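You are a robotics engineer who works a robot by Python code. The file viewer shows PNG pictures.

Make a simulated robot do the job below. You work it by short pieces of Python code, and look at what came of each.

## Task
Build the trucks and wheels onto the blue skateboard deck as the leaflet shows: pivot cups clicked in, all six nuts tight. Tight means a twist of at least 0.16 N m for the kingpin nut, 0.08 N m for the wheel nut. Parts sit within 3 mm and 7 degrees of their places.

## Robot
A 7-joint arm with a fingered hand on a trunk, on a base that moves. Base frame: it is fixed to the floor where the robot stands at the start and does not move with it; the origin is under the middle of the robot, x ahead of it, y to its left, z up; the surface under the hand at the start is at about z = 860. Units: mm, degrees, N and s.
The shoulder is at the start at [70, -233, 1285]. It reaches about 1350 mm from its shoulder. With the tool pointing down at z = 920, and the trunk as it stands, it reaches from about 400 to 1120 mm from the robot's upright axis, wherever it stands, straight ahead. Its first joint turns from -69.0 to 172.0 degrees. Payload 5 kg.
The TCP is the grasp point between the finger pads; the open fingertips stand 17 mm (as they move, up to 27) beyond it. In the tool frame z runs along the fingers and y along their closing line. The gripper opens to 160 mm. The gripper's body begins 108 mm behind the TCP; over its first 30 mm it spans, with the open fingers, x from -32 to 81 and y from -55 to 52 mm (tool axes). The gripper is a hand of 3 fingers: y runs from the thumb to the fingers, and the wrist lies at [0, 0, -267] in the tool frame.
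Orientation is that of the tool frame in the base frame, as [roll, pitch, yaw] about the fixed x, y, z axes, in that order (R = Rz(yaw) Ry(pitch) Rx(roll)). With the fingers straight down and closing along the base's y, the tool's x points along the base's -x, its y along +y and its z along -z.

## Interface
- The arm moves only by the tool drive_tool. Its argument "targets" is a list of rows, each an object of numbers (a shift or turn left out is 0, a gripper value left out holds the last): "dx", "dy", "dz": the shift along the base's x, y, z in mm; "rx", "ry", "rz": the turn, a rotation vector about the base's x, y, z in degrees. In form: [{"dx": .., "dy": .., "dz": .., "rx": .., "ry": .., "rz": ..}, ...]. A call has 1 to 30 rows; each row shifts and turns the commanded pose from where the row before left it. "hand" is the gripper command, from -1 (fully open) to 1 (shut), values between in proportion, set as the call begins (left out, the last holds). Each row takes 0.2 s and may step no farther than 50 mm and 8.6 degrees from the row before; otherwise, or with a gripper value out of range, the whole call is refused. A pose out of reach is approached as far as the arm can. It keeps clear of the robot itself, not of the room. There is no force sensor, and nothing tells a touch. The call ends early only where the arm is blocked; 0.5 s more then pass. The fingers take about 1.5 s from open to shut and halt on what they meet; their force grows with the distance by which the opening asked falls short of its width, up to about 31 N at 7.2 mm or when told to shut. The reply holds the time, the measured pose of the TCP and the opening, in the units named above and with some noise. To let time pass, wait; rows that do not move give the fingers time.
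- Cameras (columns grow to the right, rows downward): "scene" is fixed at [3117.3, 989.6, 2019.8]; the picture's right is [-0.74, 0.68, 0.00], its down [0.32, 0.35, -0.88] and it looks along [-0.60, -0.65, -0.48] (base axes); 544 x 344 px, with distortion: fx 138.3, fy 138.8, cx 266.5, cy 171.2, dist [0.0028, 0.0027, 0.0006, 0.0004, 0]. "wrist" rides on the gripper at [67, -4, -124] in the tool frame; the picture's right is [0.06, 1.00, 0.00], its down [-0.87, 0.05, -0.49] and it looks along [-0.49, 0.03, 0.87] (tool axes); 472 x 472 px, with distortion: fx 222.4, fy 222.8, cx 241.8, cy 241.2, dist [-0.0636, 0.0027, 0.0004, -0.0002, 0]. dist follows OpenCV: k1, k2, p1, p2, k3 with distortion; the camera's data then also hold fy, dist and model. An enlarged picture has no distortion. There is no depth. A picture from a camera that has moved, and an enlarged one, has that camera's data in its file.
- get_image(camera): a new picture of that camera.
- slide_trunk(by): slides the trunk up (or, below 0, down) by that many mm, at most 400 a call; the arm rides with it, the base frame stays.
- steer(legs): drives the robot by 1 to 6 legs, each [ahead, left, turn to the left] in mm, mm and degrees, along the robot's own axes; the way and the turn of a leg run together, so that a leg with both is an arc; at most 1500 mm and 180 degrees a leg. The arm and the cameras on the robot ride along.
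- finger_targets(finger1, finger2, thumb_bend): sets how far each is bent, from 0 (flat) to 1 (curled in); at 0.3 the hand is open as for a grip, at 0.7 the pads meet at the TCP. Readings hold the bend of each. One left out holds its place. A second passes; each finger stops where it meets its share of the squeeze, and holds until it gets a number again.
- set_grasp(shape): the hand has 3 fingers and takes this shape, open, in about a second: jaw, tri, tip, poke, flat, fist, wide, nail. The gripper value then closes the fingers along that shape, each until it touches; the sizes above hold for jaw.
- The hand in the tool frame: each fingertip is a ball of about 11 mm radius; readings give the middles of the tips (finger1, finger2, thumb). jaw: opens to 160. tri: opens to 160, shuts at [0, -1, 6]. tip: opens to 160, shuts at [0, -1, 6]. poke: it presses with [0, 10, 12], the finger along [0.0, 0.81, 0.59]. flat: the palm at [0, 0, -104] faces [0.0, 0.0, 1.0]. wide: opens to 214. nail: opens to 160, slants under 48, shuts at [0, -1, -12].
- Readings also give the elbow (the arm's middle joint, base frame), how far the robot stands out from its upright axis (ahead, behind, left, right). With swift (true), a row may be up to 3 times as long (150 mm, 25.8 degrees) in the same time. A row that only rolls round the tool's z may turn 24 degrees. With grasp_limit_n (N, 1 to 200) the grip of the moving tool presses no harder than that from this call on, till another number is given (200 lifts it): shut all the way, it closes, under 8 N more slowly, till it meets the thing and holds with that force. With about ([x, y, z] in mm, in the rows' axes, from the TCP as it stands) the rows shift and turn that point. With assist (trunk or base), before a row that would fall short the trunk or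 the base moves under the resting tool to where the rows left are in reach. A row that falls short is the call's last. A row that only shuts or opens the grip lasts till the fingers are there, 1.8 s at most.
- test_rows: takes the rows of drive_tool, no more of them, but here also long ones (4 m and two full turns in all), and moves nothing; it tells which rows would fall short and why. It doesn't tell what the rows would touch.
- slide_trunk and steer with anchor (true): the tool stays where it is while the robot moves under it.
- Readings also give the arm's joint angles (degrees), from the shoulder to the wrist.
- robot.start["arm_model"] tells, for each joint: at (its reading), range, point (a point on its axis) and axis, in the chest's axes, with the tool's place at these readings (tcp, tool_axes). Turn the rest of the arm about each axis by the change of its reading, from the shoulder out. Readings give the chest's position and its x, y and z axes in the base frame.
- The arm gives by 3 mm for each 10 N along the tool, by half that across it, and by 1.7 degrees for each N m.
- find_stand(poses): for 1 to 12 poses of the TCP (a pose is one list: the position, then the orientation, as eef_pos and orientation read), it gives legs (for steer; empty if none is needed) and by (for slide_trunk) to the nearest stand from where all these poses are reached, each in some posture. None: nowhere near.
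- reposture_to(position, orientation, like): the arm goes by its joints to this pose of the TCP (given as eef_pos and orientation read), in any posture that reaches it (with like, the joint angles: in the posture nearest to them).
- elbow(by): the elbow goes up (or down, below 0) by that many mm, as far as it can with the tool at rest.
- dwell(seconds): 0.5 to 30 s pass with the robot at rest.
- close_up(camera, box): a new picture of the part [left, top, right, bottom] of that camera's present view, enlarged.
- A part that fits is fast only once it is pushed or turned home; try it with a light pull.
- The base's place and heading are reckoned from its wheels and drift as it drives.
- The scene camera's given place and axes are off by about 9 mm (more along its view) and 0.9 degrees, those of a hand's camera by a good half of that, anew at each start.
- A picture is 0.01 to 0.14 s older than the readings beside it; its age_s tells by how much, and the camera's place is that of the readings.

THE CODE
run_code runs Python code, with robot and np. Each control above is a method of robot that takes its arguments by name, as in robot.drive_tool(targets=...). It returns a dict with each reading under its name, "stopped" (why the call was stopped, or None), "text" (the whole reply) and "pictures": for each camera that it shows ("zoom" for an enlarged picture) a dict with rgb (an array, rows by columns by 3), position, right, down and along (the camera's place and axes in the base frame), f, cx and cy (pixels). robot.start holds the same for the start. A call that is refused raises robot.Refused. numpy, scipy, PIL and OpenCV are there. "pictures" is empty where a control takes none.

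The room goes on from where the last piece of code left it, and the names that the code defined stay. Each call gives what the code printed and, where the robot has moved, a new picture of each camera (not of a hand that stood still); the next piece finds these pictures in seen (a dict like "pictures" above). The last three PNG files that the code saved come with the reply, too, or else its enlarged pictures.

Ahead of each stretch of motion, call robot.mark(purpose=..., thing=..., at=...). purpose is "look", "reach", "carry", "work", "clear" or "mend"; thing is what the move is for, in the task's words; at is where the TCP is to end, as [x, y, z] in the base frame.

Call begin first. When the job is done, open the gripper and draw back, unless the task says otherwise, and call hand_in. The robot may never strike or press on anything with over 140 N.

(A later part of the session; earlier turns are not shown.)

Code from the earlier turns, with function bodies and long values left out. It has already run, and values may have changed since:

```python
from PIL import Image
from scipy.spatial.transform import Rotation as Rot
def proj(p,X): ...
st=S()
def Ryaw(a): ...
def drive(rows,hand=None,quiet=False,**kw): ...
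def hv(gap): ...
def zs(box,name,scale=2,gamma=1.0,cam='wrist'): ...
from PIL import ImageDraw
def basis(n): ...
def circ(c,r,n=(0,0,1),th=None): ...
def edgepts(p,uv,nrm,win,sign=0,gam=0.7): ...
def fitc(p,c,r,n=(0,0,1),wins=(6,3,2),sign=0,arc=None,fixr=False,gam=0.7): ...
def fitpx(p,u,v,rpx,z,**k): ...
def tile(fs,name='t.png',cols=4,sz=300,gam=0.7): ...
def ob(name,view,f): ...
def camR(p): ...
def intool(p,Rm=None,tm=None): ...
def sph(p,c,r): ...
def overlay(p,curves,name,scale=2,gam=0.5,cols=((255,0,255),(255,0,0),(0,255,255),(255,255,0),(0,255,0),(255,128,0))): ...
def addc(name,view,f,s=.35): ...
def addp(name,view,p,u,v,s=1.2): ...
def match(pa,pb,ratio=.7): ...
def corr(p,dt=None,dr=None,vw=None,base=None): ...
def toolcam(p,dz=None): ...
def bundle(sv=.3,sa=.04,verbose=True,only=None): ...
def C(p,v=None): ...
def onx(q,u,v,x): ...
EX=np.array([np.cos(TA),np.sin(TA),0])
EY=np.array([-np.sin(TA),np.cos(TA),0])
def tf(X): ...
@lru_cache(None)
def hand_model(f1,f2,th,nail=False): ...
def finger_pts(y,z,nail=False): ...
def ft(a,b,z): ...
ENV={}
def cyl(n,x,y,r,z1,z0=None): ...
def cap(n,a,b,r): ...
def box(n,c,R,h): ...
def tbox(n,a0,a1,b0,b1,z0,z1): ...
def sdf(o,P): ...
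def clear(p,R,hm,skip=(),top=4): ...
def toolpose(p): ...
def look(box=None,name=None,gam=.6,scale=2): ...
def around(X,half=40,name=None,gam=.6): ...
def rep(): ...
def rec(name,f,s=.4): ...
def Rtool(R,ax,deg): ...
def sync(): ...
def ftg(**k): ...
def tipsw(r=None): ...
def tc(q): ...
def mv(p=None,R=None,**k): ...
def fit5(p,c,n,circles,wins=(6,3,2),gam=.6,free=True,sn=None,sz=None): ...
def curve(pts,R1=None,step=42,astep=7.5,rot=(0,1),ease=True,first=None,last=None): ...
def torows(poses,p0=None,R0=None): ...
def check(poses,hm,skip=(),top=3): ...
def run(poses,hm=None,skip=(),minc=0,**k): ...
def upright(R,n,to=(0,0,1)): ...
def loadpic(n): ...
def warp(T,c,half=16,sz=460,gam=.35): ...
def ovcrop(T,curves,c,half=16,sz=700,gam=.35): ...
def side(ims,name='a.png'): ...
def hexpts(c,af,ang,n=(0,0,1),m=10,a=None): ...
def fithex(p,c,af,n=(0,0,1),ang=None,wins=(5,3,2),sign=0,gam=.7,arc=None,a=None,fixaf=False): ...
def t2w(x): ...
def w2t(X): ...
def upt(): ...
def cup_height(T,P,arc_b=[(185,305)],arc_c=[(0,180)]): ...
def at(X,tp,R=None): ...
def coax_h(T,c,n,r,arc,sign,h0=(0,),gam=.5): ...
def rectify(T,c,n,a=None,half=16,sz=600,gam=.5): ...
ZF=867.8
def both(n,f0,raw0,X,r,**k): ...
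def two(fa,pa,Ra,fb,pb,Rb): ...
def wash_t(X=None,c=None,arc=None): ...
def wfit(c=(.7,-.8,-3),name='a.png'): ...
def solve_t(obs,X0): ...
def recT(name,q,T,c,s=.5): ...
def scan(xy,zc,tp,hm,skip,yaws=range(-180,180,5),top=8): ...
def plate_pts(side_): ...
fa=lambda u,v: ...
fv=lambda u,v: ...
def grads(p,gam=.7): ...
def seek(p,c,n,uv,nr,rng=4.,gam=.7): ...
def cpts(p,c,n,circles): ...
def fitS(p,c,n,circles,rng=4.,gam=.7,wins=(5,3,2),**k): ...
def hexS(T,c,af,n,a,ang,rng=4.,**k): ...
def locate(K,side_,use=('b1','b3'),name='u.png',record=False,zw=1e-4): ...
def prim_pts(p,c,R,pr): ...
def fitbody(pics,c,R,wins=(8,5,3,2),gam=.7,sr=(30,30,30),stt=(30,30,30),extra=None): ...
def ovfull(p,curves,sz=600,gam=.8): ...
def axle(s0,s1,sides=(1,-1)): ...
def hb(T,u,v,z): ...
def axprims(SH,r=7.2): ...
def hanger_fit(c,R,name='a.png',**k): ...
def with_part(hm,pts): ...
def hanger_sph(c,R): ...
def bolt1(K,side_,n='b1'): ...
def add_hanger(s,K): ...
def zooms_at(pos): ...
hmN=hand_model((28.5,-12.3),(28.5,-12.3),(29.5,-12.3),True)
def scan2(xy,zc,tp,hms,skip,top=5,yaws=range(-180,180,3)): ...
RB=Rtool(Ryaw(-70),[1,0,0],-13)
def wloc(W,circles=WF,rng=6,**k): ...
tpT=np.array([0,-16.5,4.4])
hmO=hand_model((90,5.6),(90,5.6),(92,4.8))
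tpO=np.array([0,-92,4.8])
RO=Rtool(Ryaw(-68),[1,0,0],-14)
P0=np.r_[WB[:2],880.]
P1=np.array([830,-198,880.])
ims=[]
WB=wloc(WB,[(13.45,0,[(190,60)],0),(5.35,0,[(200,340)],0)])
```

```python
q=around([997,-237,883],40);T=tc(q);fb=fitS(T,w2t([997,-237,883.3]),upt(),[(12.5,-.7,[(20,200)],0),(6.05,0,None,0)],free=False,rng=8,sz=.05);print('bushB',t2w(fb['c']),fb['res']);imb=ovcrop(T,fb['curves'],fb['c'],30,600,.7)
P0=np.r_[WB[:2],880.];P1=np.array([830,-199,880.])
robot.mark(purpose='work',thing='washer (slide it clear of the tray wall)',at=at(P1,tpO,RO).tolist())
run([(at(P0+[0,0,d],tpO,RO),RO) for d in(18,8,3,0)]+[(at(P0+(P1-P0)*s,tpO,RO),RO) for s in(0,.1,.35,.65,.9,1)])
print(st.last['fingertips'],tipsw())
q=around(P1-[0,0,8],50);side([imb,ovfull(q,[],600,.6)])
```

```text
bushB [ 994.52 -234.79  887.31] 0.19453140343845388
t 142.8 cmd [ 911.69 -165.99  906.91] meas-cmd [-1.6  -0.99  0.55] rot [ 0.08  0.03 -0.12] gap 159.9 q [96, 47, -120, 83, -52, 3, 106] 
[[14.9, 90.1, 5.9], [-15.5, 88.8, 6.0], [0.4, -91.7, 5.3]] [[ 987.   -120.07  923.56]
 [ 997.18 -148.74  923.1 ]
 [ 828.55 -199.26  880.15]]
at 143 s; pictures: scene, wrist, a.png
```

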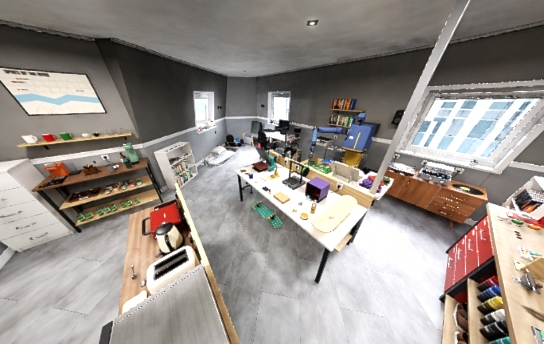

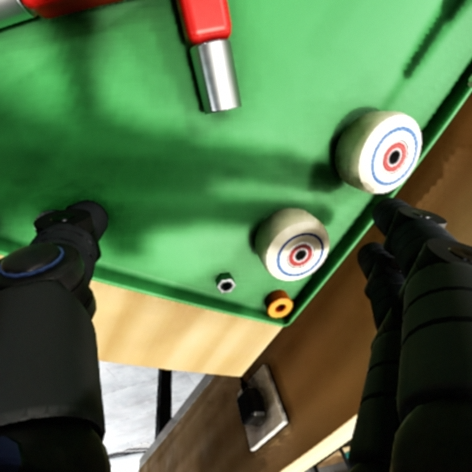

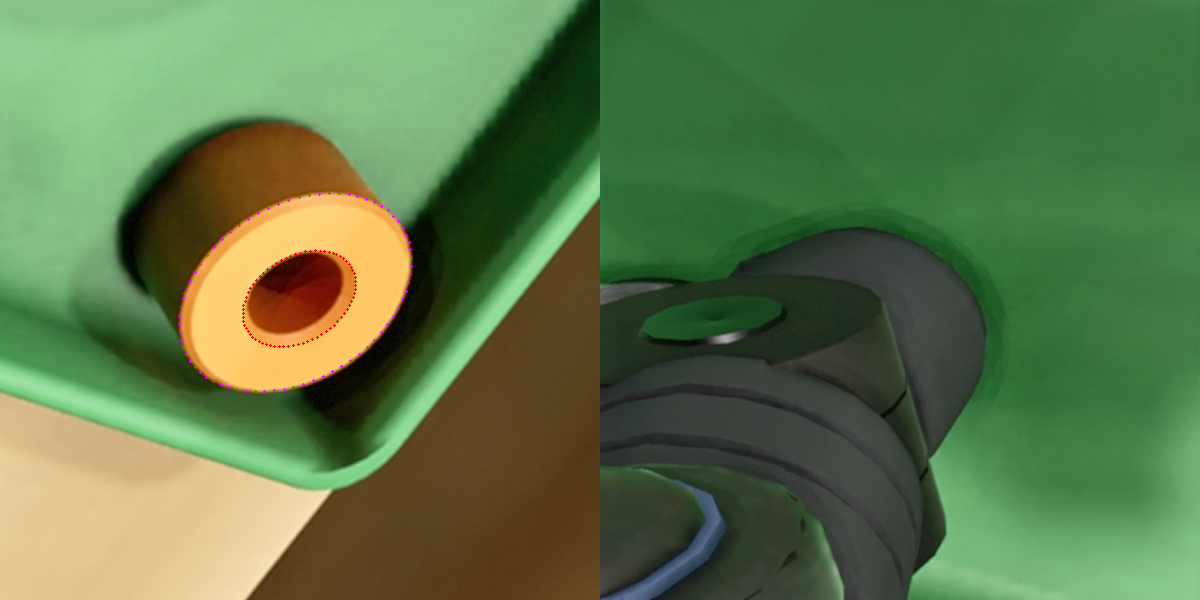

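```python
robot.mark(purpose='mend',thing='washer (slide it clear of the tray wall)',at=at([*WB[:2],876],tpO,RO).tolist())
P0=np.r_[WB[:2],876.]
run([(st.p+[-2,-2,8],RO),(at(P0+[4,4,13],tpO,RO),RO),(at(P0+[0,0,9],tpO,RO),RO),(at(P0+[0,0,4],tpO,RO),RO),(at(P0,tpO,RO),RO)])
print(st.last['fingertips'],tipsw())
q=around(P0-[0,0,4],45,'a.png',.6)
```

```text
t 144.1 cmd [ 892.24 -185.23  902.91] meas-cmd [-0.63  1.44  1.19] rot [ 0.06  0.42 -0.09] gap 159.9 q [95, 49, -119, 84, -52, 2, 104] 
[[14.9, 90.1, 5.9], [-15.5, 88.8, 6.0], [0.4, -91.7, 5.3]] [[ 968.6  -136.83  919.67]
 [ 978.79 -165.49  919.15]
 [ 809.9  -216.1   877.34]]
at 144 s; pictures: scene, wrist, a.png
```

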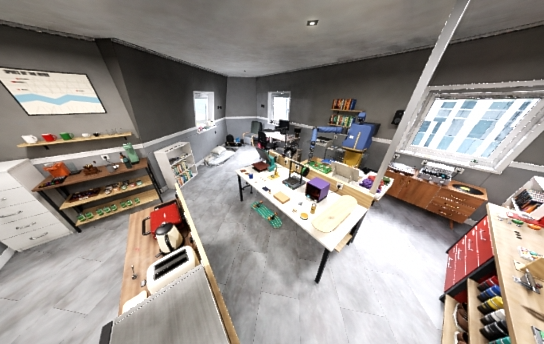

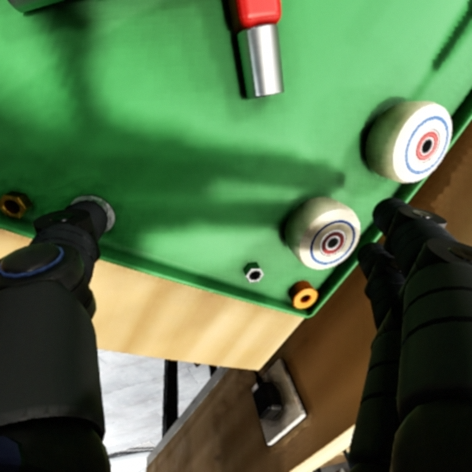

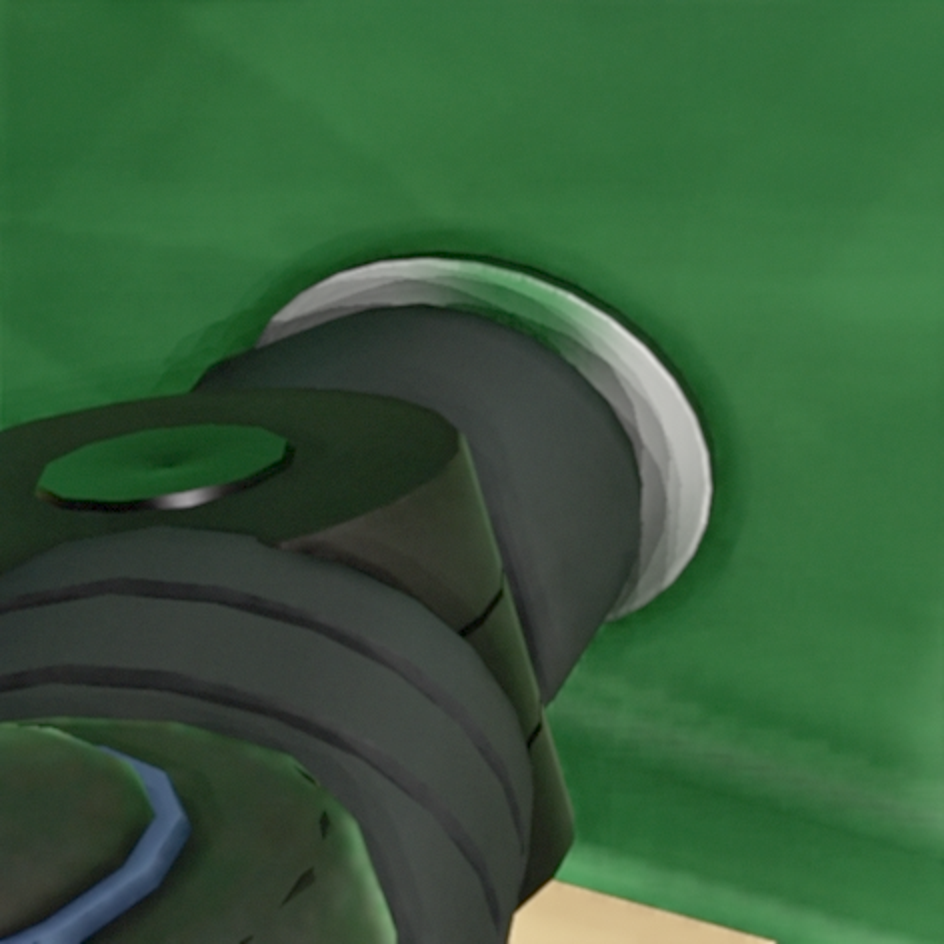

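```python
import inspect
q=look();print(st.m-st.p, st.last['fingertips'],st.last['bend'])
Image.fromarray(q['rgb']).resize((944,944),Image.BICUBIC).save('a.png')
around(WB,50,'b.png')
P1=np.array([830,-199,875.]);print(tf(WB),tf(P1))
print(scan2(P1[:2],868,(0,0,0),[hmN],[]))
print(clear(at(P1,tpO,RO),RO,hmO,['floor','bench']))
```

```text
[-0.63  1.44  1.19] [[14.9, 90.1, 5.9], [-15.5, 88.8, 6.0], [0.4, -91.7, 5.3]] [0.3, 0.3, 0.3]
[ 826.48 -146.76  872.75] [ 844.19 -125.9   875.  ]
[(14.2, 69, 'wallR', 'th1'), (13.5, -93, 'wnutA', 'th1'), (13.5, -96, 'wallR', 'f21'), (12.2, 72, 'wnutA', 'f12'), (11.6, 66, 'wallR', 'th1')]
[(7.1, 'wheelD', 'f12'), (12.0, 'wheelC', 'f22'), (29.5, 'wallR', 'th2'), (32.5, 'wallF', 'f22')]
at 144 s; pictures: a.png, b.png
```

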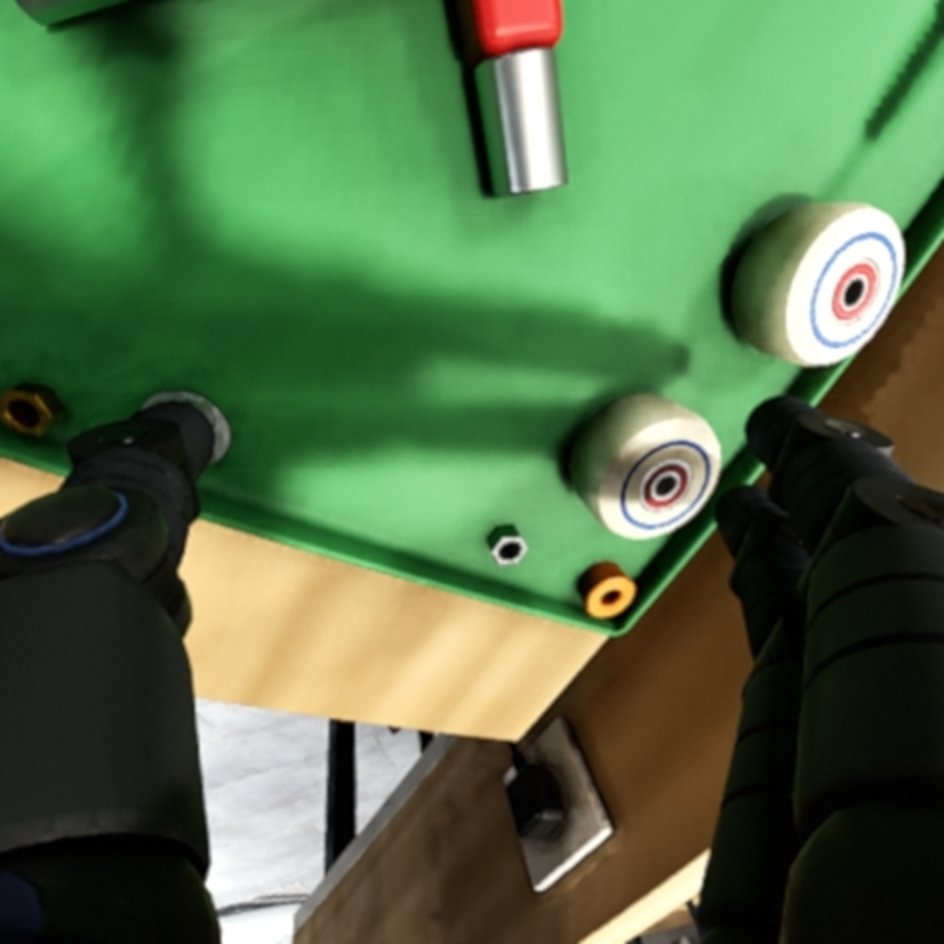

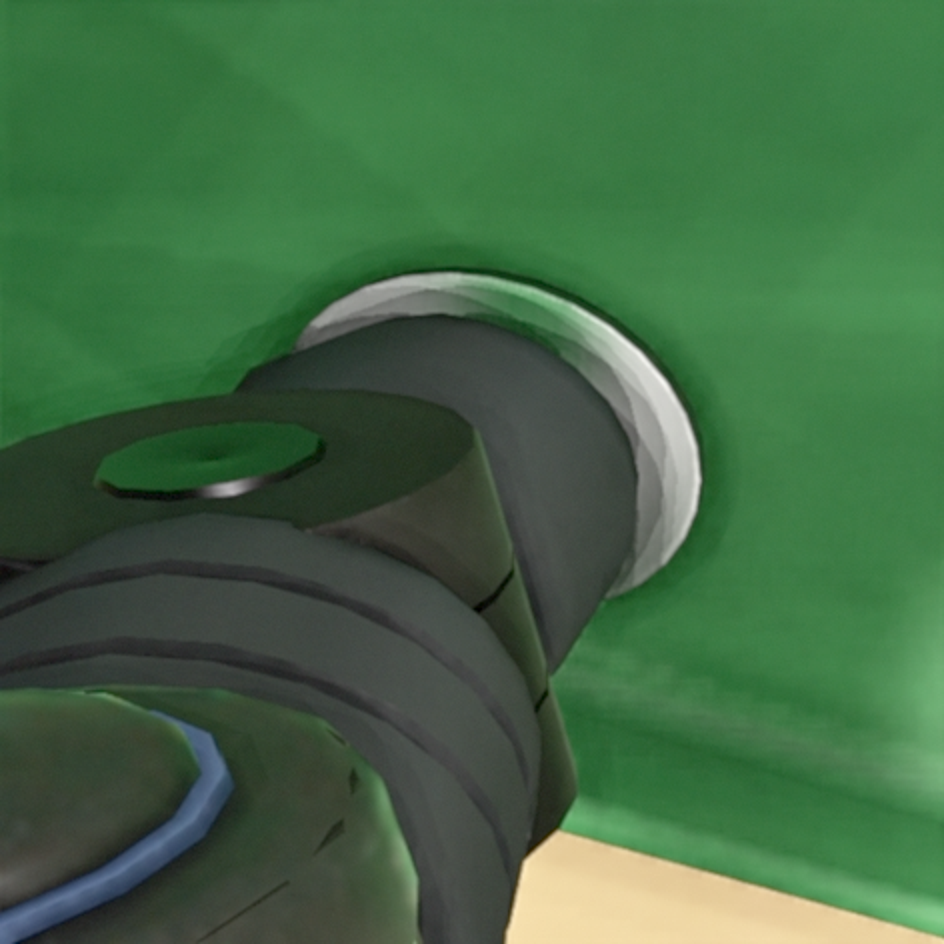

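```python
Pa=P0+[0,0,-1.5];P1=np.array([829,-200,874.5])
robot.mark(purpose='work',thing='washer',at=at(P1,tpO,RO).tolist())
poses=[(at(Pa,tpO,RO),RO)]+[(at(Pa+(P1-Pa)*u,tpO,RO),RO) for u in (.15,.42,.72,1)]
r=run(poses,hmO,['floor','bench']);print(r['fingertips'],r['bend'])
around(P1,50,'b.png');
```

```text
clear [(5.8, 'wheelC', 'f22', 0), (7.0, 'wheelD', 'f12', 4), (8.7, 'wallR', 'th2', 0)] 5
t 145.5 cmd [ 910.69 -166.99  901.41] meas-cmd [-2.99 -0.98  2.79] rot [-0.41  1.28  0.02] gap 159.9 q [96, 46, -120, 82, -52, 4, 105] 
[[14.9, 90.1, 5.9], [-15.5, 88.8, 6.0], [0.0, -92.9, 4.0]] [0.3, 0.3, 0.29]
at 146 s; pictures: scene, wrist, b.png
```

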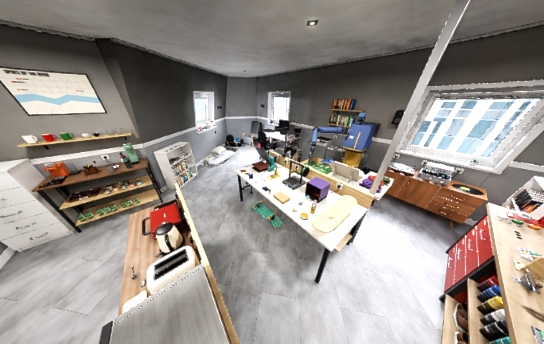

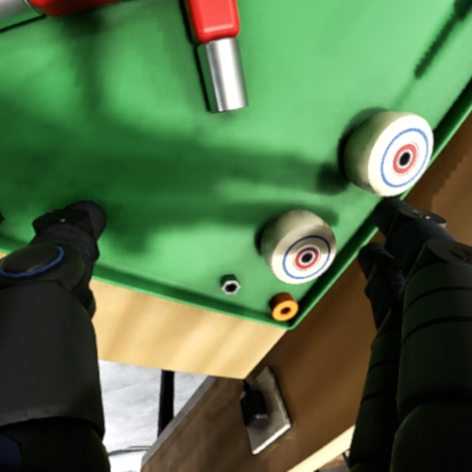

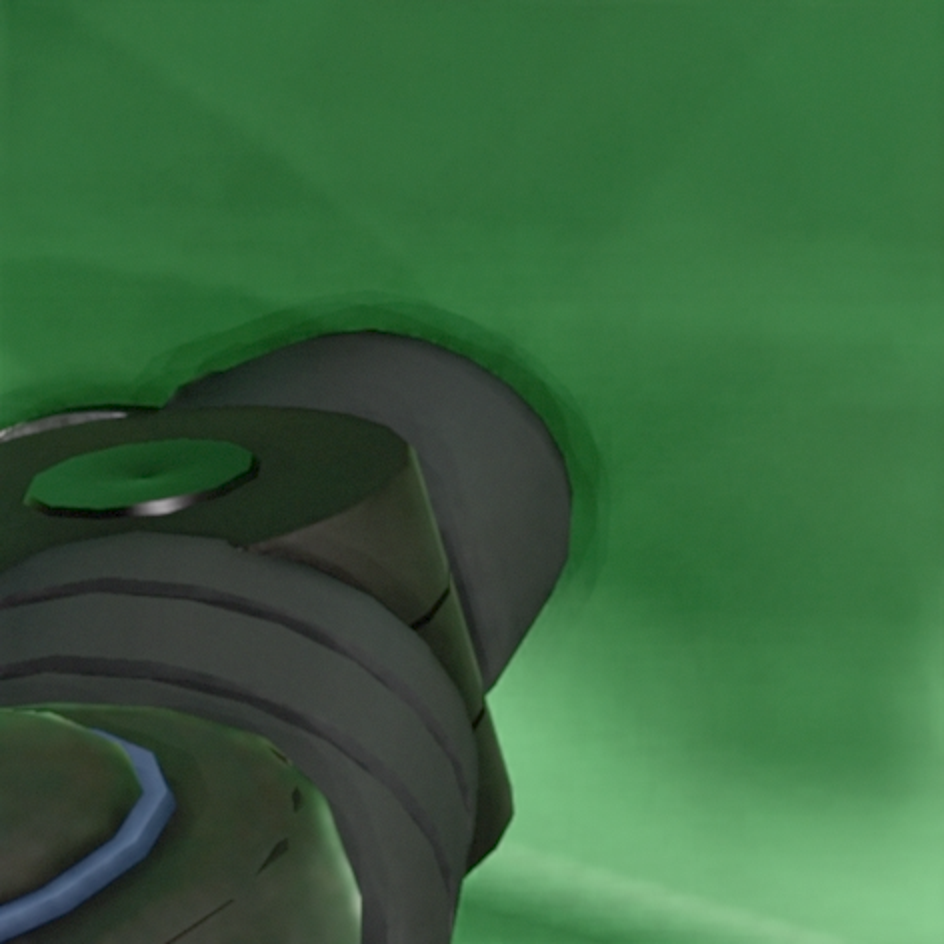

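```python
q=around(WB,50,'b.png')
th=np.linspace(0,2*np.pi,100)
cs=[proj(q,WB*[1,1,0]+[0,0,z]+13.45*np.c_[np.cos(th),np.sin(th),0*th]) for z in (872.75,870)]
im=Image.fromarray((255*(q['rgb']/255.)**.5).astype(np.uint8)).resize((944,944),Image.BICUBIC);d=ImageDraw.Draw(im)
s=944/q['rgb'].shape[0]
for c in cs:
    for u,v in c: d.point(((u+.5)*s,(v+.5)*s),fill=(255,0,0))
im.save('b.png')
print(tipsw())
```

```text
[[ 984.82 -120.74  918.22]
 [ 995.06 -149.39  917.79]
 [ 824.47 -201.59  879.94]]
at 146 s; pictures: b.png
```

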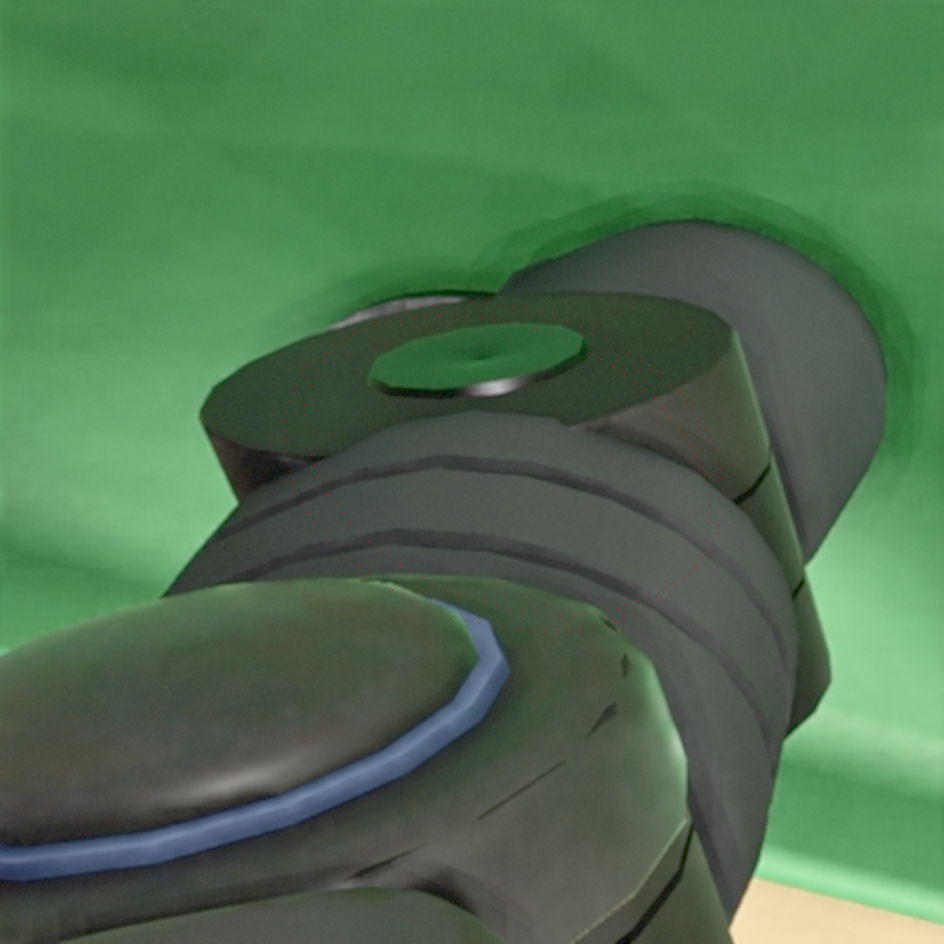

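```python
nm,H=hmN
for k in ('th0','th1','th2','f12'):
    idx=[i for i,n in enumerate(nm) if n==k];print(k,H[idx[0]],H[idx[-1]])
for p,R,r in st.log[-12:]:
    Rm=Rot.from_euler('xyz',r['orientation'],degrees=True) if 'orientation' in r else None
    tp=np.array(r['fingertips'][2]);print(round(r['clock'],1),'cmd',p+R.apply(tp),'meas',np.array(r['eef_pos'])+Rm.apply(tp),r['bend'])
print(ZF,ENV['wallR'],ENV['wallN'])
# nail-shape log entries
for p,R,r in st.log:
    if r['fingertips'][2][2]<-3: print(round(r['clock'],1),r['finger_gap'],r['fingertips'],r['bend'],np.round(p,1),np.round(r['eef_pos'],1))
```

```text
th0 [   0.  -36. -113.   16.] [  0.   -70.77 -62.88  16.  ]
th1 [  0.   -70.77 -62.88  14.  ] [  0.   -55.24 -23.32  12.5 ]
th2 [  0.   -55.24 -23.32  11.5 ] [  0.  -29.5 -12.3  11. ]
f12 [ 15.    54.28 -23.23  11.5 ] [ 15.   28.5 -12.3  11. ]
122.1 cmd [649.79 469.01 999.54] meas [650.22 470.44 998.9 ] [0.7, 0.7, 0.55]
123.0 cmd [ 654.96  469.62 1039.49] meas [ 654.17  468.89 1039.96] [0.67, 0.67, 0.52]
129.5 cmd [ 731.89 -207.36  918.94] meas [ 732.29 -206.26  918.81] [0.69, 0.7, 0.67]
130.7 cmd [ 747.09 -198.41  893.84] meas [ 747.43 -199.25  892.72] [0.73, 0.73, 0.72]
134.1 cmd [ 812.17 -218.17  902.  ] meas [ 810.45 -218.74  901.31] [0.73, 0.73, 0.73]
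135.1 cmd [ 812.3  -216.82  891.52] meas [ 811.91 -217.68  889.82] [0.68, 0.68, 0.68]
137.9 cmd [ 827.8  -199.33  877.28] meas [ 825.75 -199.66  878.76] [0.68, 0.68, 0.67]
139.1 cmd [ 809.22 -208.65  911.03] meas [ 807.61 -209.47  910.08] [0.62, 0.61, 0.61]
140.4 cmd [ 813.6  -216.39  908.98] meas [ 813.86 -216.43  905.76] [0.3, 0.3, 0.31]
142.8 cmd [ 830.23 -198.47  879.59] meas [ 829.41 -197.99  878.37] [0.3, 0.3, 0.3]
144.1 cmd [ 810.78 -217.71  875.59] meas [ 811.63 -216.76  877.69] [0.3, 0.3, 0.3]
145.5 cmd [ 828.01 -200.4   875.06] meas [ 826.57 -200.68  877.07] [0.3, 0.3, 0.29]
867.8 ('box', array([ 860.47, -244.43,  871.5 ]), array([[ 1.  ,  0.09,  0.  ],
       [-0.09,  1.  ,  0.  ],
       [ 0.  ,  0.  ,  1.  ]]), array([161.5,   2. ,  11.5])) ('box', array([721.49,  -2.89, 871.5 ]), array([[ 1.  ,  0.09,  0.  ],
       [-0.09,  1.  ,  0.  ],
       [ 0.  ,  0.  ,  1.  ]]), array([  2. , 232. ,  11.5]))
14.6 35.0 [[14.5, 29.3, -11.8], [-15.6, 29.1, -12.3], [0.5, -30.6, -13.1]] [0.66, 0.66, 0.51] [ 845.  170. 1010.] [ 845.7  170.  1011.2]
25.6 34.8 [[14.7, 26.4, 5.9], [-15.7, -25.0, -52.9], [0.6, -19.7, -5.0]] [0.62, 1.0, 0.62] [868.8 204.8 899.7] [869.8 203.4 898.4]
26.6 34.1 [[14.7, 26.4, 5.9], [-15.7, -25.0, -52.9], [0.6, -19.7, -5.0]] [0.62, 1.0, 0.62] [869.1 204.8 885.7] [870.7 203.3 884.2]
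28.6 23.5 [[14.5, 23.3, 7.9], [-15.7, -25.0, -52.9], [-0.1, -9.2, -5.8]] [0.63, 1.0, 0.66] [870.3 202.8 909. ] [869.6 201.4 908.1]
31.8 22.3 [[15.9, 21.5, 6.9], [-15.7, -25.0, -52.9], [0.2, -8.7, -5.7]] [0.64, 1.0, 0.66] [ 638.2  512.6 1014. ] [ 637.3  513.2 1013.3]
32.7 22.3 [[15.9, 21.5, 6.9], [-15.7, -25.0, -52.9], [0.2, -8.7, -5.7]] [0.64, 1.0, 0.66] [640.1 509.  976.6] [638.8 508.9 977.5]
34.0 22.3 [[15.9, 21.5, 6.9], [-15.7, -25.0, -52.9], [-0.6, -9.7, -6.9]] [0.64, 1.0, 0.66] [639.8 511.1 966.4] [640.4 511.1 966.2]
36.8 40.9 [[15.9, 30.6, 6.0], [-15.7, -25.0, -52.9], [0.1, -21.9, -3.1]] [0.6, 1.0, 0.61] [665.9 506.4 960.1] [666.5 506.4 968.1]
38.1 40.8 [[15.9, 30.6, 6.0], [-15.7, -25.0, -52.9], [0.1, -21.9, -3.1]] [0.6, 1.0, 0.61] [ 668.  488. 1035.] [ 667.9  487.3 1035. ]
43.7 36.9 [[14.7, 29.2, -12.7], [-14.5, 28.7, -12.0], [0.5, -31.1, -12.6]] [0.66, 0.66, 0.51] [ 878. -212.  935.] [ 878.6 -211.4  934.8]
44.9 36.9 [[14.7, 29.2, -12.7], [-14.5, 28.7, -12.0], [0.5, -31.1, -12.6]] [0.66, 0.66, 0.51] [ 876.6 -214.7  886. ] [ 876.1 -215.3  885.3]
45.7 36.8 [[14.7, 29.2, -12.7], [-14.5, 28.7, -12.0], [0.0, -29.7, -13.8]] [0.66, 0.66, 0.51] [ 879.  -215.3  867.5] [ 879.2 -213.8  866.6]
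46.1 36.6 [[14.7, 29.2, -12.7], [-14.5, 28.7, -12.0], [0.1, -30.0, -14.1]] [0.66, 0.66, 0.51] [ 878.7 -216.   866. ] [ 879.6 -214.1  866.1]
47.9 13.1 [[14.5, 16.2, -12.3], [-15.4, 15.3, -11.6], [-0.7, -22.3, -13.7]] [0.72, 0.73, 0.56] [ 878.7 -216.   866. ] [ 878.5 -215.4  864.9]
49.3 11.6 [[15.3, 14.5, -10.5], [-14.1, 14.6, -11.2], [0.3, -21.3, -13.0]] [0.72, 0.73, 0.56] [ 878.7 -216.   898. ] [ 877.7 -217.4  897.6]
54.0 11.7 [[15.3, 14.5, -10.5], [-14.1, 14.6, -11.2], [0.3, -21.3, -13.0]] [0.72, 0.73, 0.56] [ 627.8  465.2 1014.6] [ 627.7  466.  1014.3]
54.7 11.7 [[15.3, 14.5, -10.5], [-14.1, 14.6, -11.2], [0.3, -21.3, -13.0]] [0.72, 0.73, 0.56] [626.7 464.2 998.1] [625.1 464.4 997.5]
56.5 11.8 [[14.8, 13.9, -12.4], [-14.1, 14.6, -11.2], [0.3, -21.3, -13.0]] [0.73, 0.72, 0.56] [627.  464.  968.1] [627.1 463.5 968.5]
57.4 12.0 [[14.8, 13.9, -12.4], [-14.1, 14.6, -11.2], [0.3, -21.3, -13.0]] [0.73, 0.72, 0.56] [627.  464.  955.1] [626.8 463.  953.9]
58.7 33.3 [[13.9, 27.6, -11.4], [-15.3, 27.2, -12.4], [-0.6, -29.0, -12.7]] [0.66, 0.66, 0.52] [627.  464.  955.1] [626.6 462.9 955.2]
59.8 33.8 [[13.9, 27.6, -11.4], [-14.7, 28.2, -12.3], [-0.6, -29.0, -12.7]] [0.66, 0.66, 0.52] [ 627.   464.  1017.1] [ 625.5  462.6 1016.5]
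111.5 35.0 [[14.5, 28.0, -12.3], [-14.6, 27.7, -11.8], [0.2, -28.7, -13.0]] [0.66, 0.66, 0.52] [ 915.7 -102.4  869. ] [ 916.6 -102.3  869.3]
113.2 8.5 [[15.0, 12.7, -12.3], [-14.9, 12.6, -11.8], [-0.4, -18.9, -13.7]] [0.73, 0.73, 0.57] [ 915.7 -102.4  869. ] [ 915.9 -101.8  867.6]
114.5 7.8 [[15.0, 12.7, -12.3], [-14.9, 12.6, -11.8], [0.2, -18.6, -13.4]] [0.73, 0.73, 0.58] [ 915.7 -102.4  897. ] [ 916.2 -102.   894.2]
118.8 7.8 [[15.5, 11.4, -12.5], [-15.2, 12.4, -11.8], [0.2, -18.6, -13.4]] [0.74, 0.74, 0.58] [ 627.2  465.6 1011.6] [ 626.3  464.9 1011.5]
119.4 7.8 [[15.5, 11.4, -12.5], [-15.2, 12.4, -11.8], [0.2, -18.6, -13.4]] [0.74, 0.74, 0.58] [ 628.   464.8 1000.2] [ 627.1  465.1 1000.2]
121.1 2.9 [[15.0, 8.6, -13.0], [-14.6, 9.5, -12.7], [-0.1, -13.9, -13.5]] [0.75, 0.75, 0.86] [627.2 465.2 987.2] [627.7 466.9 986.5]
122.1 20.8 [[14.6, 21.2, -11.2], [-14.3, 21.8, -11.8], [0.1, -22.8, -12.6]] [0.7, 0.7, 0.55] [627.2 465.2 987.2] [627.6 466.8 986.5]
123.0 31.2 [[14.7, 27.1, -12.3], [-15.2, 27.2, -11.8], [0.4, -28.0, -12.6]] [0.67, 0.67, 0.52] [ 627.2  465.2 1027.2] [ 626.3  464.6 1027.8]
at 146 s; pictures: none, as the robot has not moved
```

```python
print(finger_pts(91,5.5))
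WBt=tf(WB)+[0.5,0.8,0]
S0=ft(WBt[0]-20,-166.5+13.2,875.8)
cur=t2w(tpO)
pts=[cur+[-2,-1,7],(cur+S0)/2+[0,4,11],S0+[1.5,2,9],S0]
poses=[(at(x,tpO,RO),RO) for x in pts]
print(check(poses,hmO,['floor','bench'],5))
robot.mark(purpose='mend',thing='washer',at=poses[-1][0].tolist())
r=run(poses);print(r['fingertips'],r['bend'],tf(tipsw()[2]))
around(S0,60,'b.png');
```

```text
[array([  36., -113.]), array([ 67.87, -60.99]), array([ 83.59, -21.5 ]), array([91. ,  5.5])]
[(2.1, 'wallR', 'th2', 3), (3.1, 'wnutA', 'th2', 3), (7.1, 'wheelC', 'f22', 3), (9.3, 'wheelD', 'f12', 0), (34.9, 'wallF', 'f22', 0)]
t 146.8 cmd [ 872.24 -190.04  902.71] meas-cmd [0.96 0.92 1.55] rot [ 0.06  0.26 -0.02] gap 159.1 q [98, 51, -121, 88, -51, 2, 106] 
[[14.9, 90.1, 5.9], [-15.5, 88.8, 6.0], [-0.3, -92.4, 4.8]] [0.3, 0.3, 0.3] [ 807.51 -152.71  877.6 ]
at 147 s; pictures: scene, wrist, b.png
```

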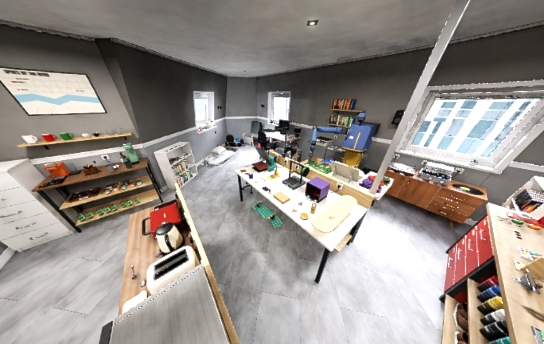

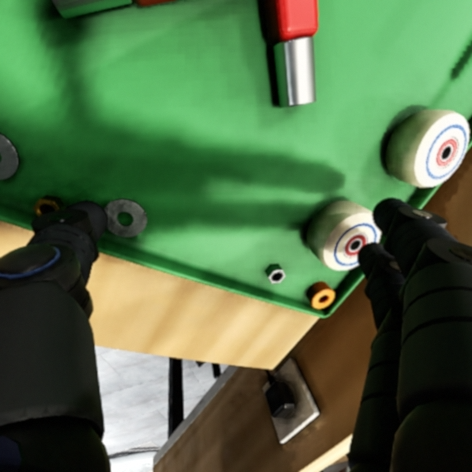

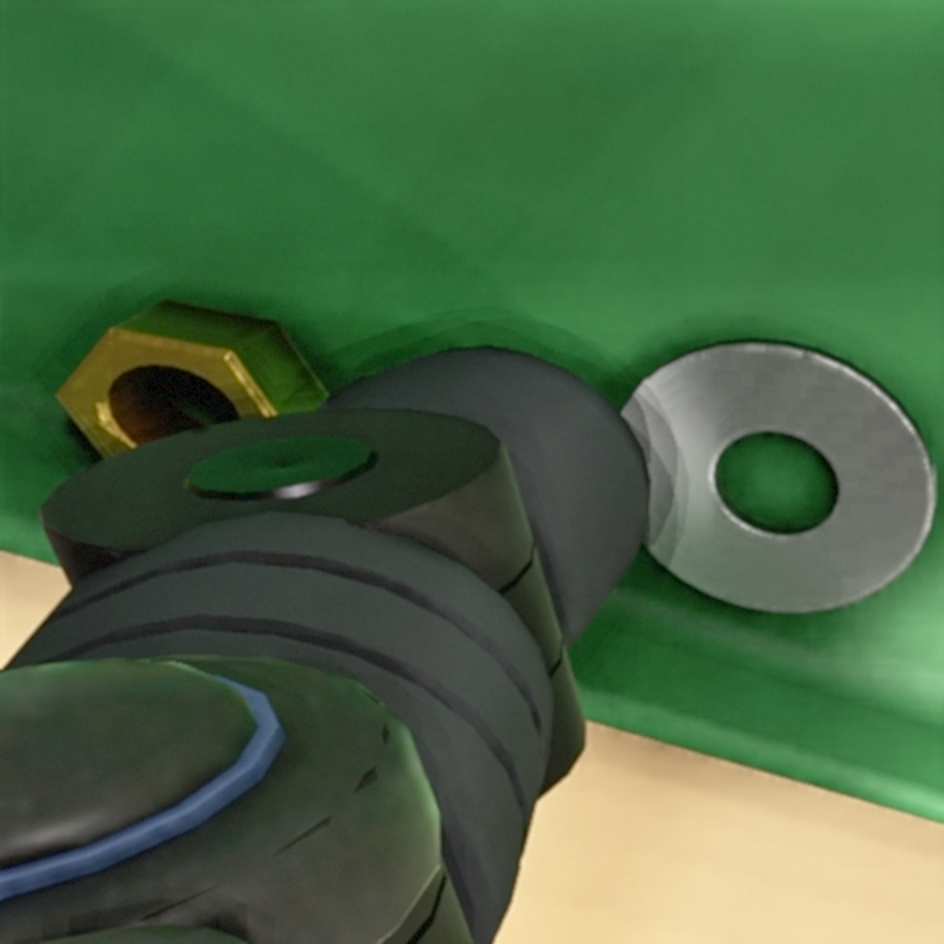

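```python
W=wloc(WB*[1,1,0]+[0,0,870.3]);print(tf(W))
def tdir(deg): return np.cos(np.radians(deg))*EX+np.sin(np.radians(deg))*EY
x=S0+[0,0,-.6];pts=[]
for L,a in ((6,16),(9,18),(9,21)):
    x=x+L*tdir(a);pts.append(x)
poses=[(at(x,tpO,RO),RO) for x in pts]
robot.mark(purpose='work',thing='washer',at=poses[-1][0].tolist())
r=run(poses,hmO,['floor','bench']);print(r['fingertips'],r['bend'],tf(tipsw()[2]))
around(x,60,'b.png');
```

```text
washer [ 809.35 -219.07  868.33] tool [ -3.35 -75.45  16.62] 0.42
[ 825.36 -147.7   868.33]
clear [(2.7, 'wallR', 'th2', 0), (5.1, 'wnutA', 'th2', 0), (6.5, 'wheelC', 'f22', 0)] 3
t 147.9 cmd [ 895.55 -184.39  902.11] meas-cmd [-2.53 -2.02  0.2 ] rot [-0.13  0.7  -0.21] gap 159.7 q [97, 49, -120, 84, -52, 3, 105] 
[[14.9, 90.1, 5.9], [-15.5, 88.8, 6.0], [0.2, -94.6, 4.6]] [0.3, 0.3, 0.29] [ 824.51 -148.65  876.07]
at 148 s; pictures: scene, wrist, b.png
```

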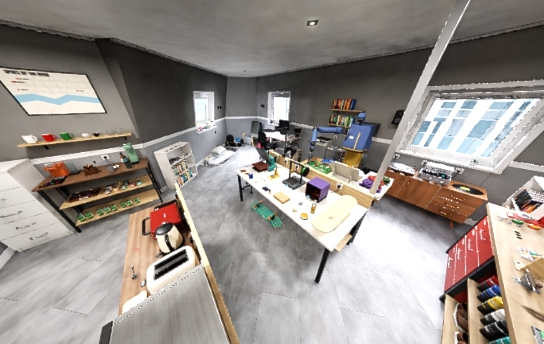

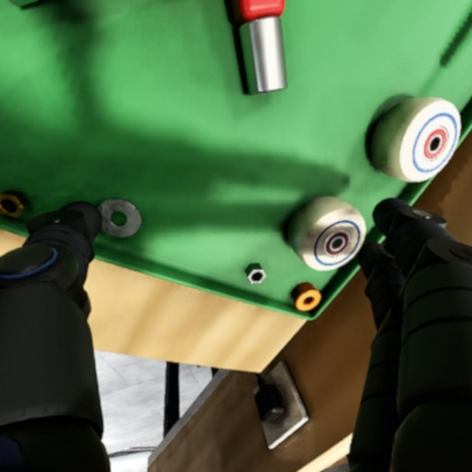

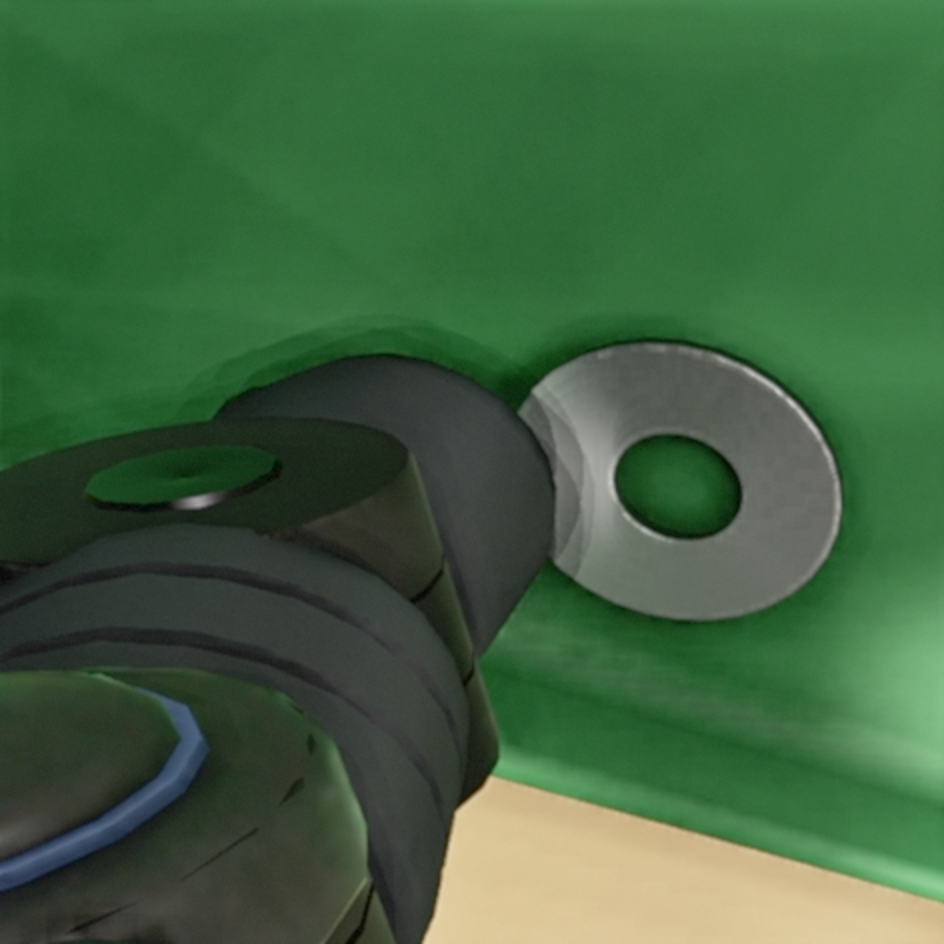

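```python
W=wloc(t2w([-3.3,-80,16]));print(tf(W))
pts=[]
for L,a in ((8,20),(8,24),(7,28)):
    x=x+L*tdir(a)+[0,0,.15];pts.append(x)
poses=[(at(x_,tpO,RO),RO) for x_ in pts]
robot.mark(purpose='work',thing='washer',at=poses[-1][0].tolist())
r=run(poses,hmO,['floor','bench']);print(r['fingertips'],r['bend'],tf(tipsw()[2]))
ims=[];W=wloc(t2w([-3.3,-80,16]));print(tf(W));side(ims,'b.png')
```

```text
washer [ 829.16 -213.7   869.52] tool [ -2.3  -78.27  14.08] 0.79
[ 844.63 -140.62  869.52]
clear [(6.5, 'wheelC', 'f22', 0), (10.7, 'wallR', 'th2', 0), (13.5, 'wheelD', 'f12', 2)] 3
t 149.1 cmd [ 917.29 -176.98  902.56] meas-cmd [-3.33 -1.56  0.25] rot [-0.16  0.92 -0.19] gap 158.9 q [96, 46, -120, 81, -52, 5, 104] 
[[14.9, 90.1, 5.9], [-15.5, 88.8, 6.0], [0.9, -91.0, 5.4]] [0.3, 0.3, 0.3] [ 847.57 -136.74  876.96]
washer [ 855.57 -204.9   868.51] tool [ -2.76 -73.91  16.67] 0.68
[ 870.17 -129.55  868.51]
at 149 s; pictures: scene, wrist, b.png
```

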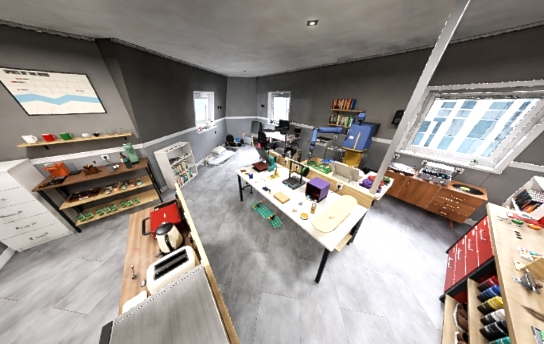

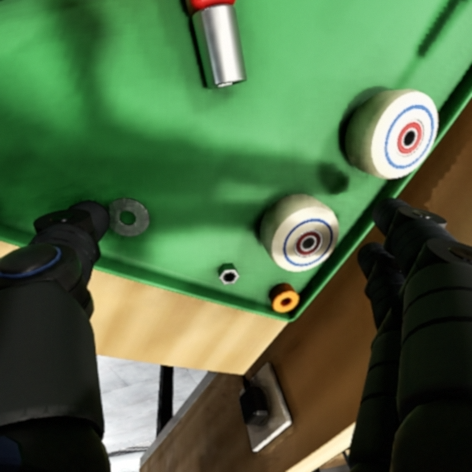

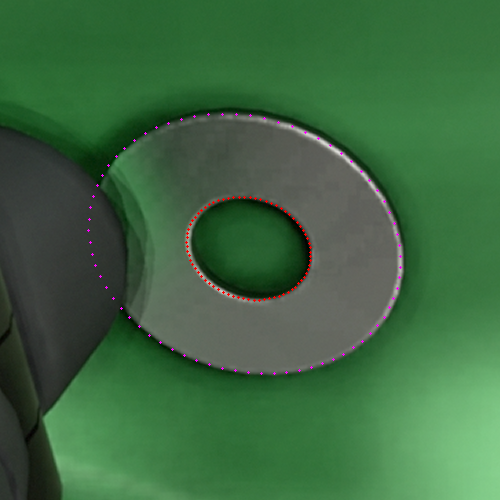

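```python
WB=np.array([851.5,-206.5,869.5]);WA=np.array([736.1,-203.7,869.5])
for ab in ((780,-115),(785,-110),(790,-112),(790,-105),(795,-110),(800,-105)):
    print(ab,scan2(ft(*ab,0)[:2],867,(0,0,0),[hmN],[],3))
RO2=Rtool(Ryaw(-56),[1,0,0],-14)
SA=ft(735.2,-152.0,875.8)
cur=t2w(tpO)
pts=[cur+[-5,-1.5,14],cur*.6+SA*.4+[0,6,30],SA+[6,4,28],SA+[0,0,20]]
poses=curve([at(p_,tpO,Rot.from_rotvec((RO2*RO.inv()).as_rotvec()*u)*RO) for p_,u in zip(pts,(.1,.45,.95,1))],RO2)
print(clear(at(SA,tpO,RO2),RO2,hmO,['floor','bench']))
robot.mark(purpose='reach',thing='washer',at=poses[-1][0].tolist())
r=run(poses,hmO,['floor','bench']);print(r['fingertips'],r['bend'],tf(tipsw()[2]))
ims=[];W=wloc(WA);print(tf(W));side(ims,'b.png');around(WA,70,'a.png');
```

```text
(780, -115) [(4.6, -57, 'wallN', 'th1'), (4.4, -54, 'wallR', 'th1'), (3.1, -60, 'wallN', 'th1')]
(785, -110) [(9.2, -57, 'wallN', 'th1'), (9.0, -54, 'wallR', 'th1'), (7.6, -60, 'wallN', 'th1')]
(790, -112) [(11.5, -60, 'wallR', 'th1'), (10.8, -63, 'wallN', 'th1'), (9.4, -66, 'wallN', 'th1')]
(790, -105) [(14.0, -57, 'wallN', 'th1'), (13.8, -54, 'wallR', 'th1'), (12.4, -60, 'wallN', 'th1')]
(795, -110) [(15.6, -63, 'wallN', 'th1'), (14.2, -66, 'wallN', 'th1'), (13.4, -60, 'wallR', 'th1')]
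(800, -105) [(18.8, -66, 'wallN', 'th1'), (18.2, -63, 'wnutA', 'th2'), (17.5, -69, 'wallN', 'th1')]
[(3.1, 'wallN', 'th2'), (3.4, 'wallR', 'th2'), (21.1, 'toolbar', 'f12'), (32.3, 'wnutA', 'th2')]
clear [(8.1, 'wallN', 'th2', 5), (8.3, 'wallR', 'th2', 5), (15.2, 'wheelC', 'f22', 0)] 6
t 150.9 cmd [ 792.2  -166.23  922.71] meas-cmd [-1.17 -0.08 -0.3 ] rot [ 0.14 -0.12 -0.39] gap 159.1 q [100, 57, -122, 100, -52, -1, 98] 
[[14.9, 90.1, 5.9], [-15.5, 88.8, 6.0], [0.1, -91.7, 5.1]] [0.3, 0.3, 0.3] [ 733.94 -151.33  895.01]
washer [ 736.05 -203.97  870.41] tool [  0.11 -78.3   34.38] 0.29
[ 751.03 -139.05  870.41]
at 151 s; pictures: scene, wrist, b.png, a.png
```

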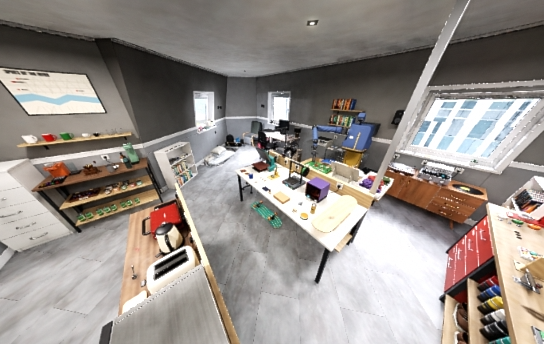

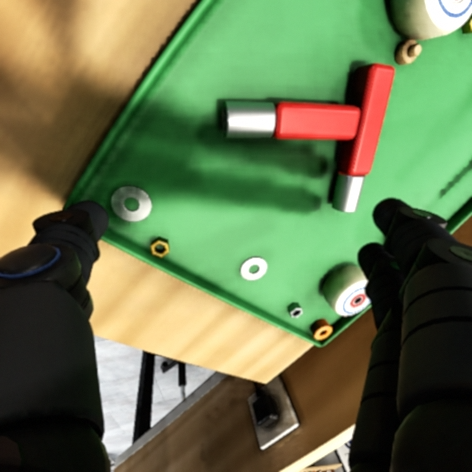

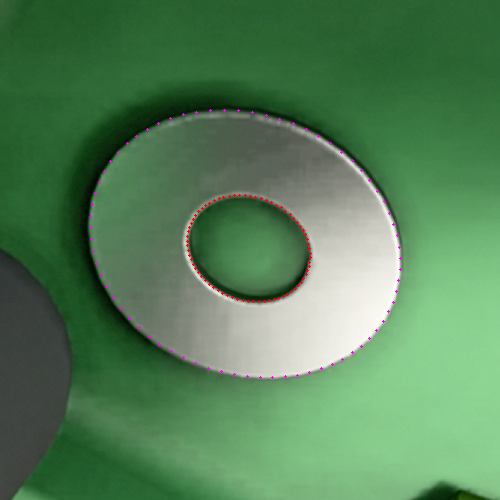

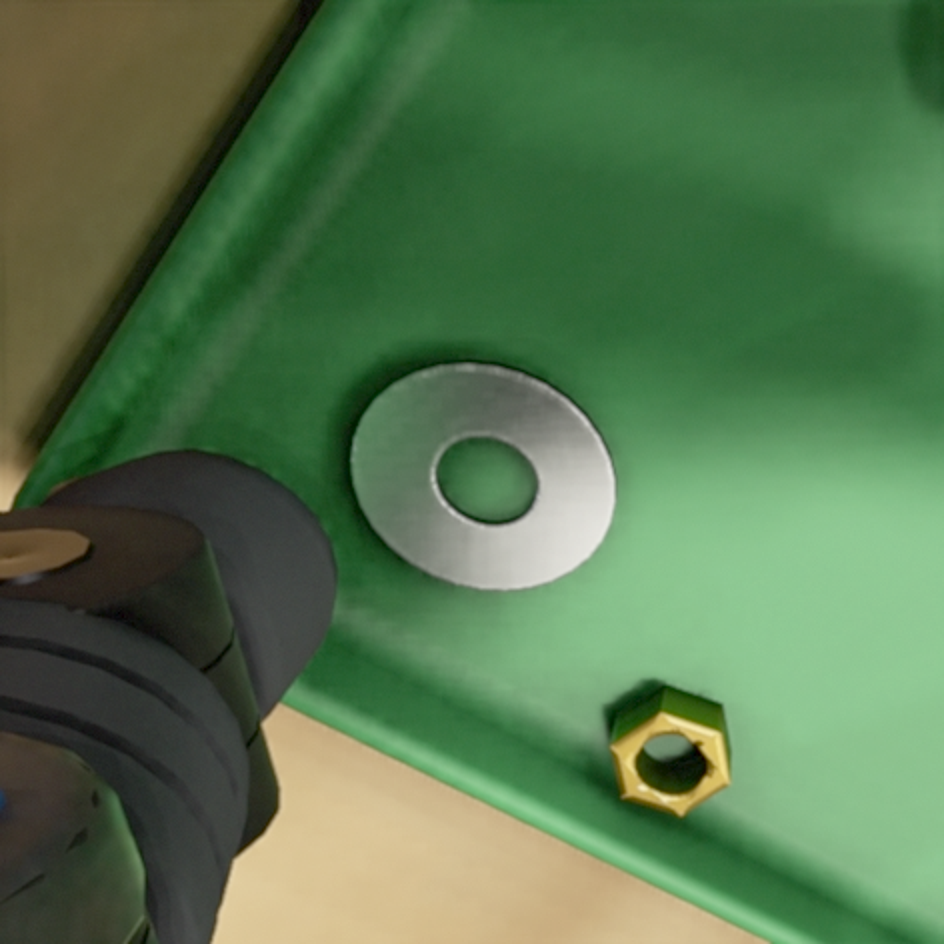

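```python
x=SA+[0.4,0,0];pts=[x+[0,0,8],x]
for L,a in ((7,39),(10,39),(10,39)):
    x=x+L*tdir(a);pts.append(x)
poses=[(at(x_,tpO,RO2),RO2) for x_ in pts]
robot.mark(purpose='work',thing='washer',at=at(SA+50*tdir(39),tpO,RO2).tolist())
r=run(poses,hmO,['floor','bench']);print(r['fingertips'],r['bend'],tf(tipsw()[2]))
ims=[];W=wloc(t2w([0,-78,15]));print(tf(W));side(ims,'b.png')
off=w2t(W)[0];print('lateral',off)
if abs(off)<5:
    pts=[]
    for L,a in ((9,39+2.5*off),(9,39+1.5*off),(6,39)):
        x=x+L*tdir(a);pts.append(x)
    r=run([(at(x_,tpO,RO2),RO2) for x_ in pts],hmO,['floor','bench'])
    W=wloc(t2w([off,-77,15]));print(tf(W));side(ims,'b.png')
```

```text
clear [(3.5, 'wallN', 'th2', 1), (3.5, 'wallR', 'th2', 1), (17.8, 'wnutA', 'th2', 4)] 5
t 152.2 cmd [ 814.98 -151.13  902.71] meas-cmd [-1.39 -1.03 -0.72] rot [-0.11  0.39 -0.33] gap 158.8 q [97, 54, -121, 96, -51, -1, 98] 
[[14.9, 90.1, 5.9], [-15.5, 88.8, 6.0], [-0.8, -94.0, 3.8]] [0.3, 0.3, 0.3] [ 753.59 -137.78  876.18]
washer [ 755.36 -191.24  869.53] tool [  0.09 -77.75  14.82] 0.63
[ 769.16 -124.68  869.53]
lateral 0.08602055998384402
clear [(16.6, 'wnutA', 'th2', 0), (20.6, 'toolbar', 'f12', 0), (22.3, 'wallR', 'th2', 0)] 3
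t 153.3 cmd [ 834.85 -137.67  902.71] meas-cmd [-0.5  -0.41  1.45] rot [-0.26  0.51 -0.33] gap 159.5 q [96, 51, -120, 94, -51, 0, 98] 
washer [ 777.12 -176.98  867.71] tool [ -0.31 -76.24  17.06] 0.42
[ 789.59 -108.58  867.71]
at 153 s; pictures: scene, wrist, b.png
```

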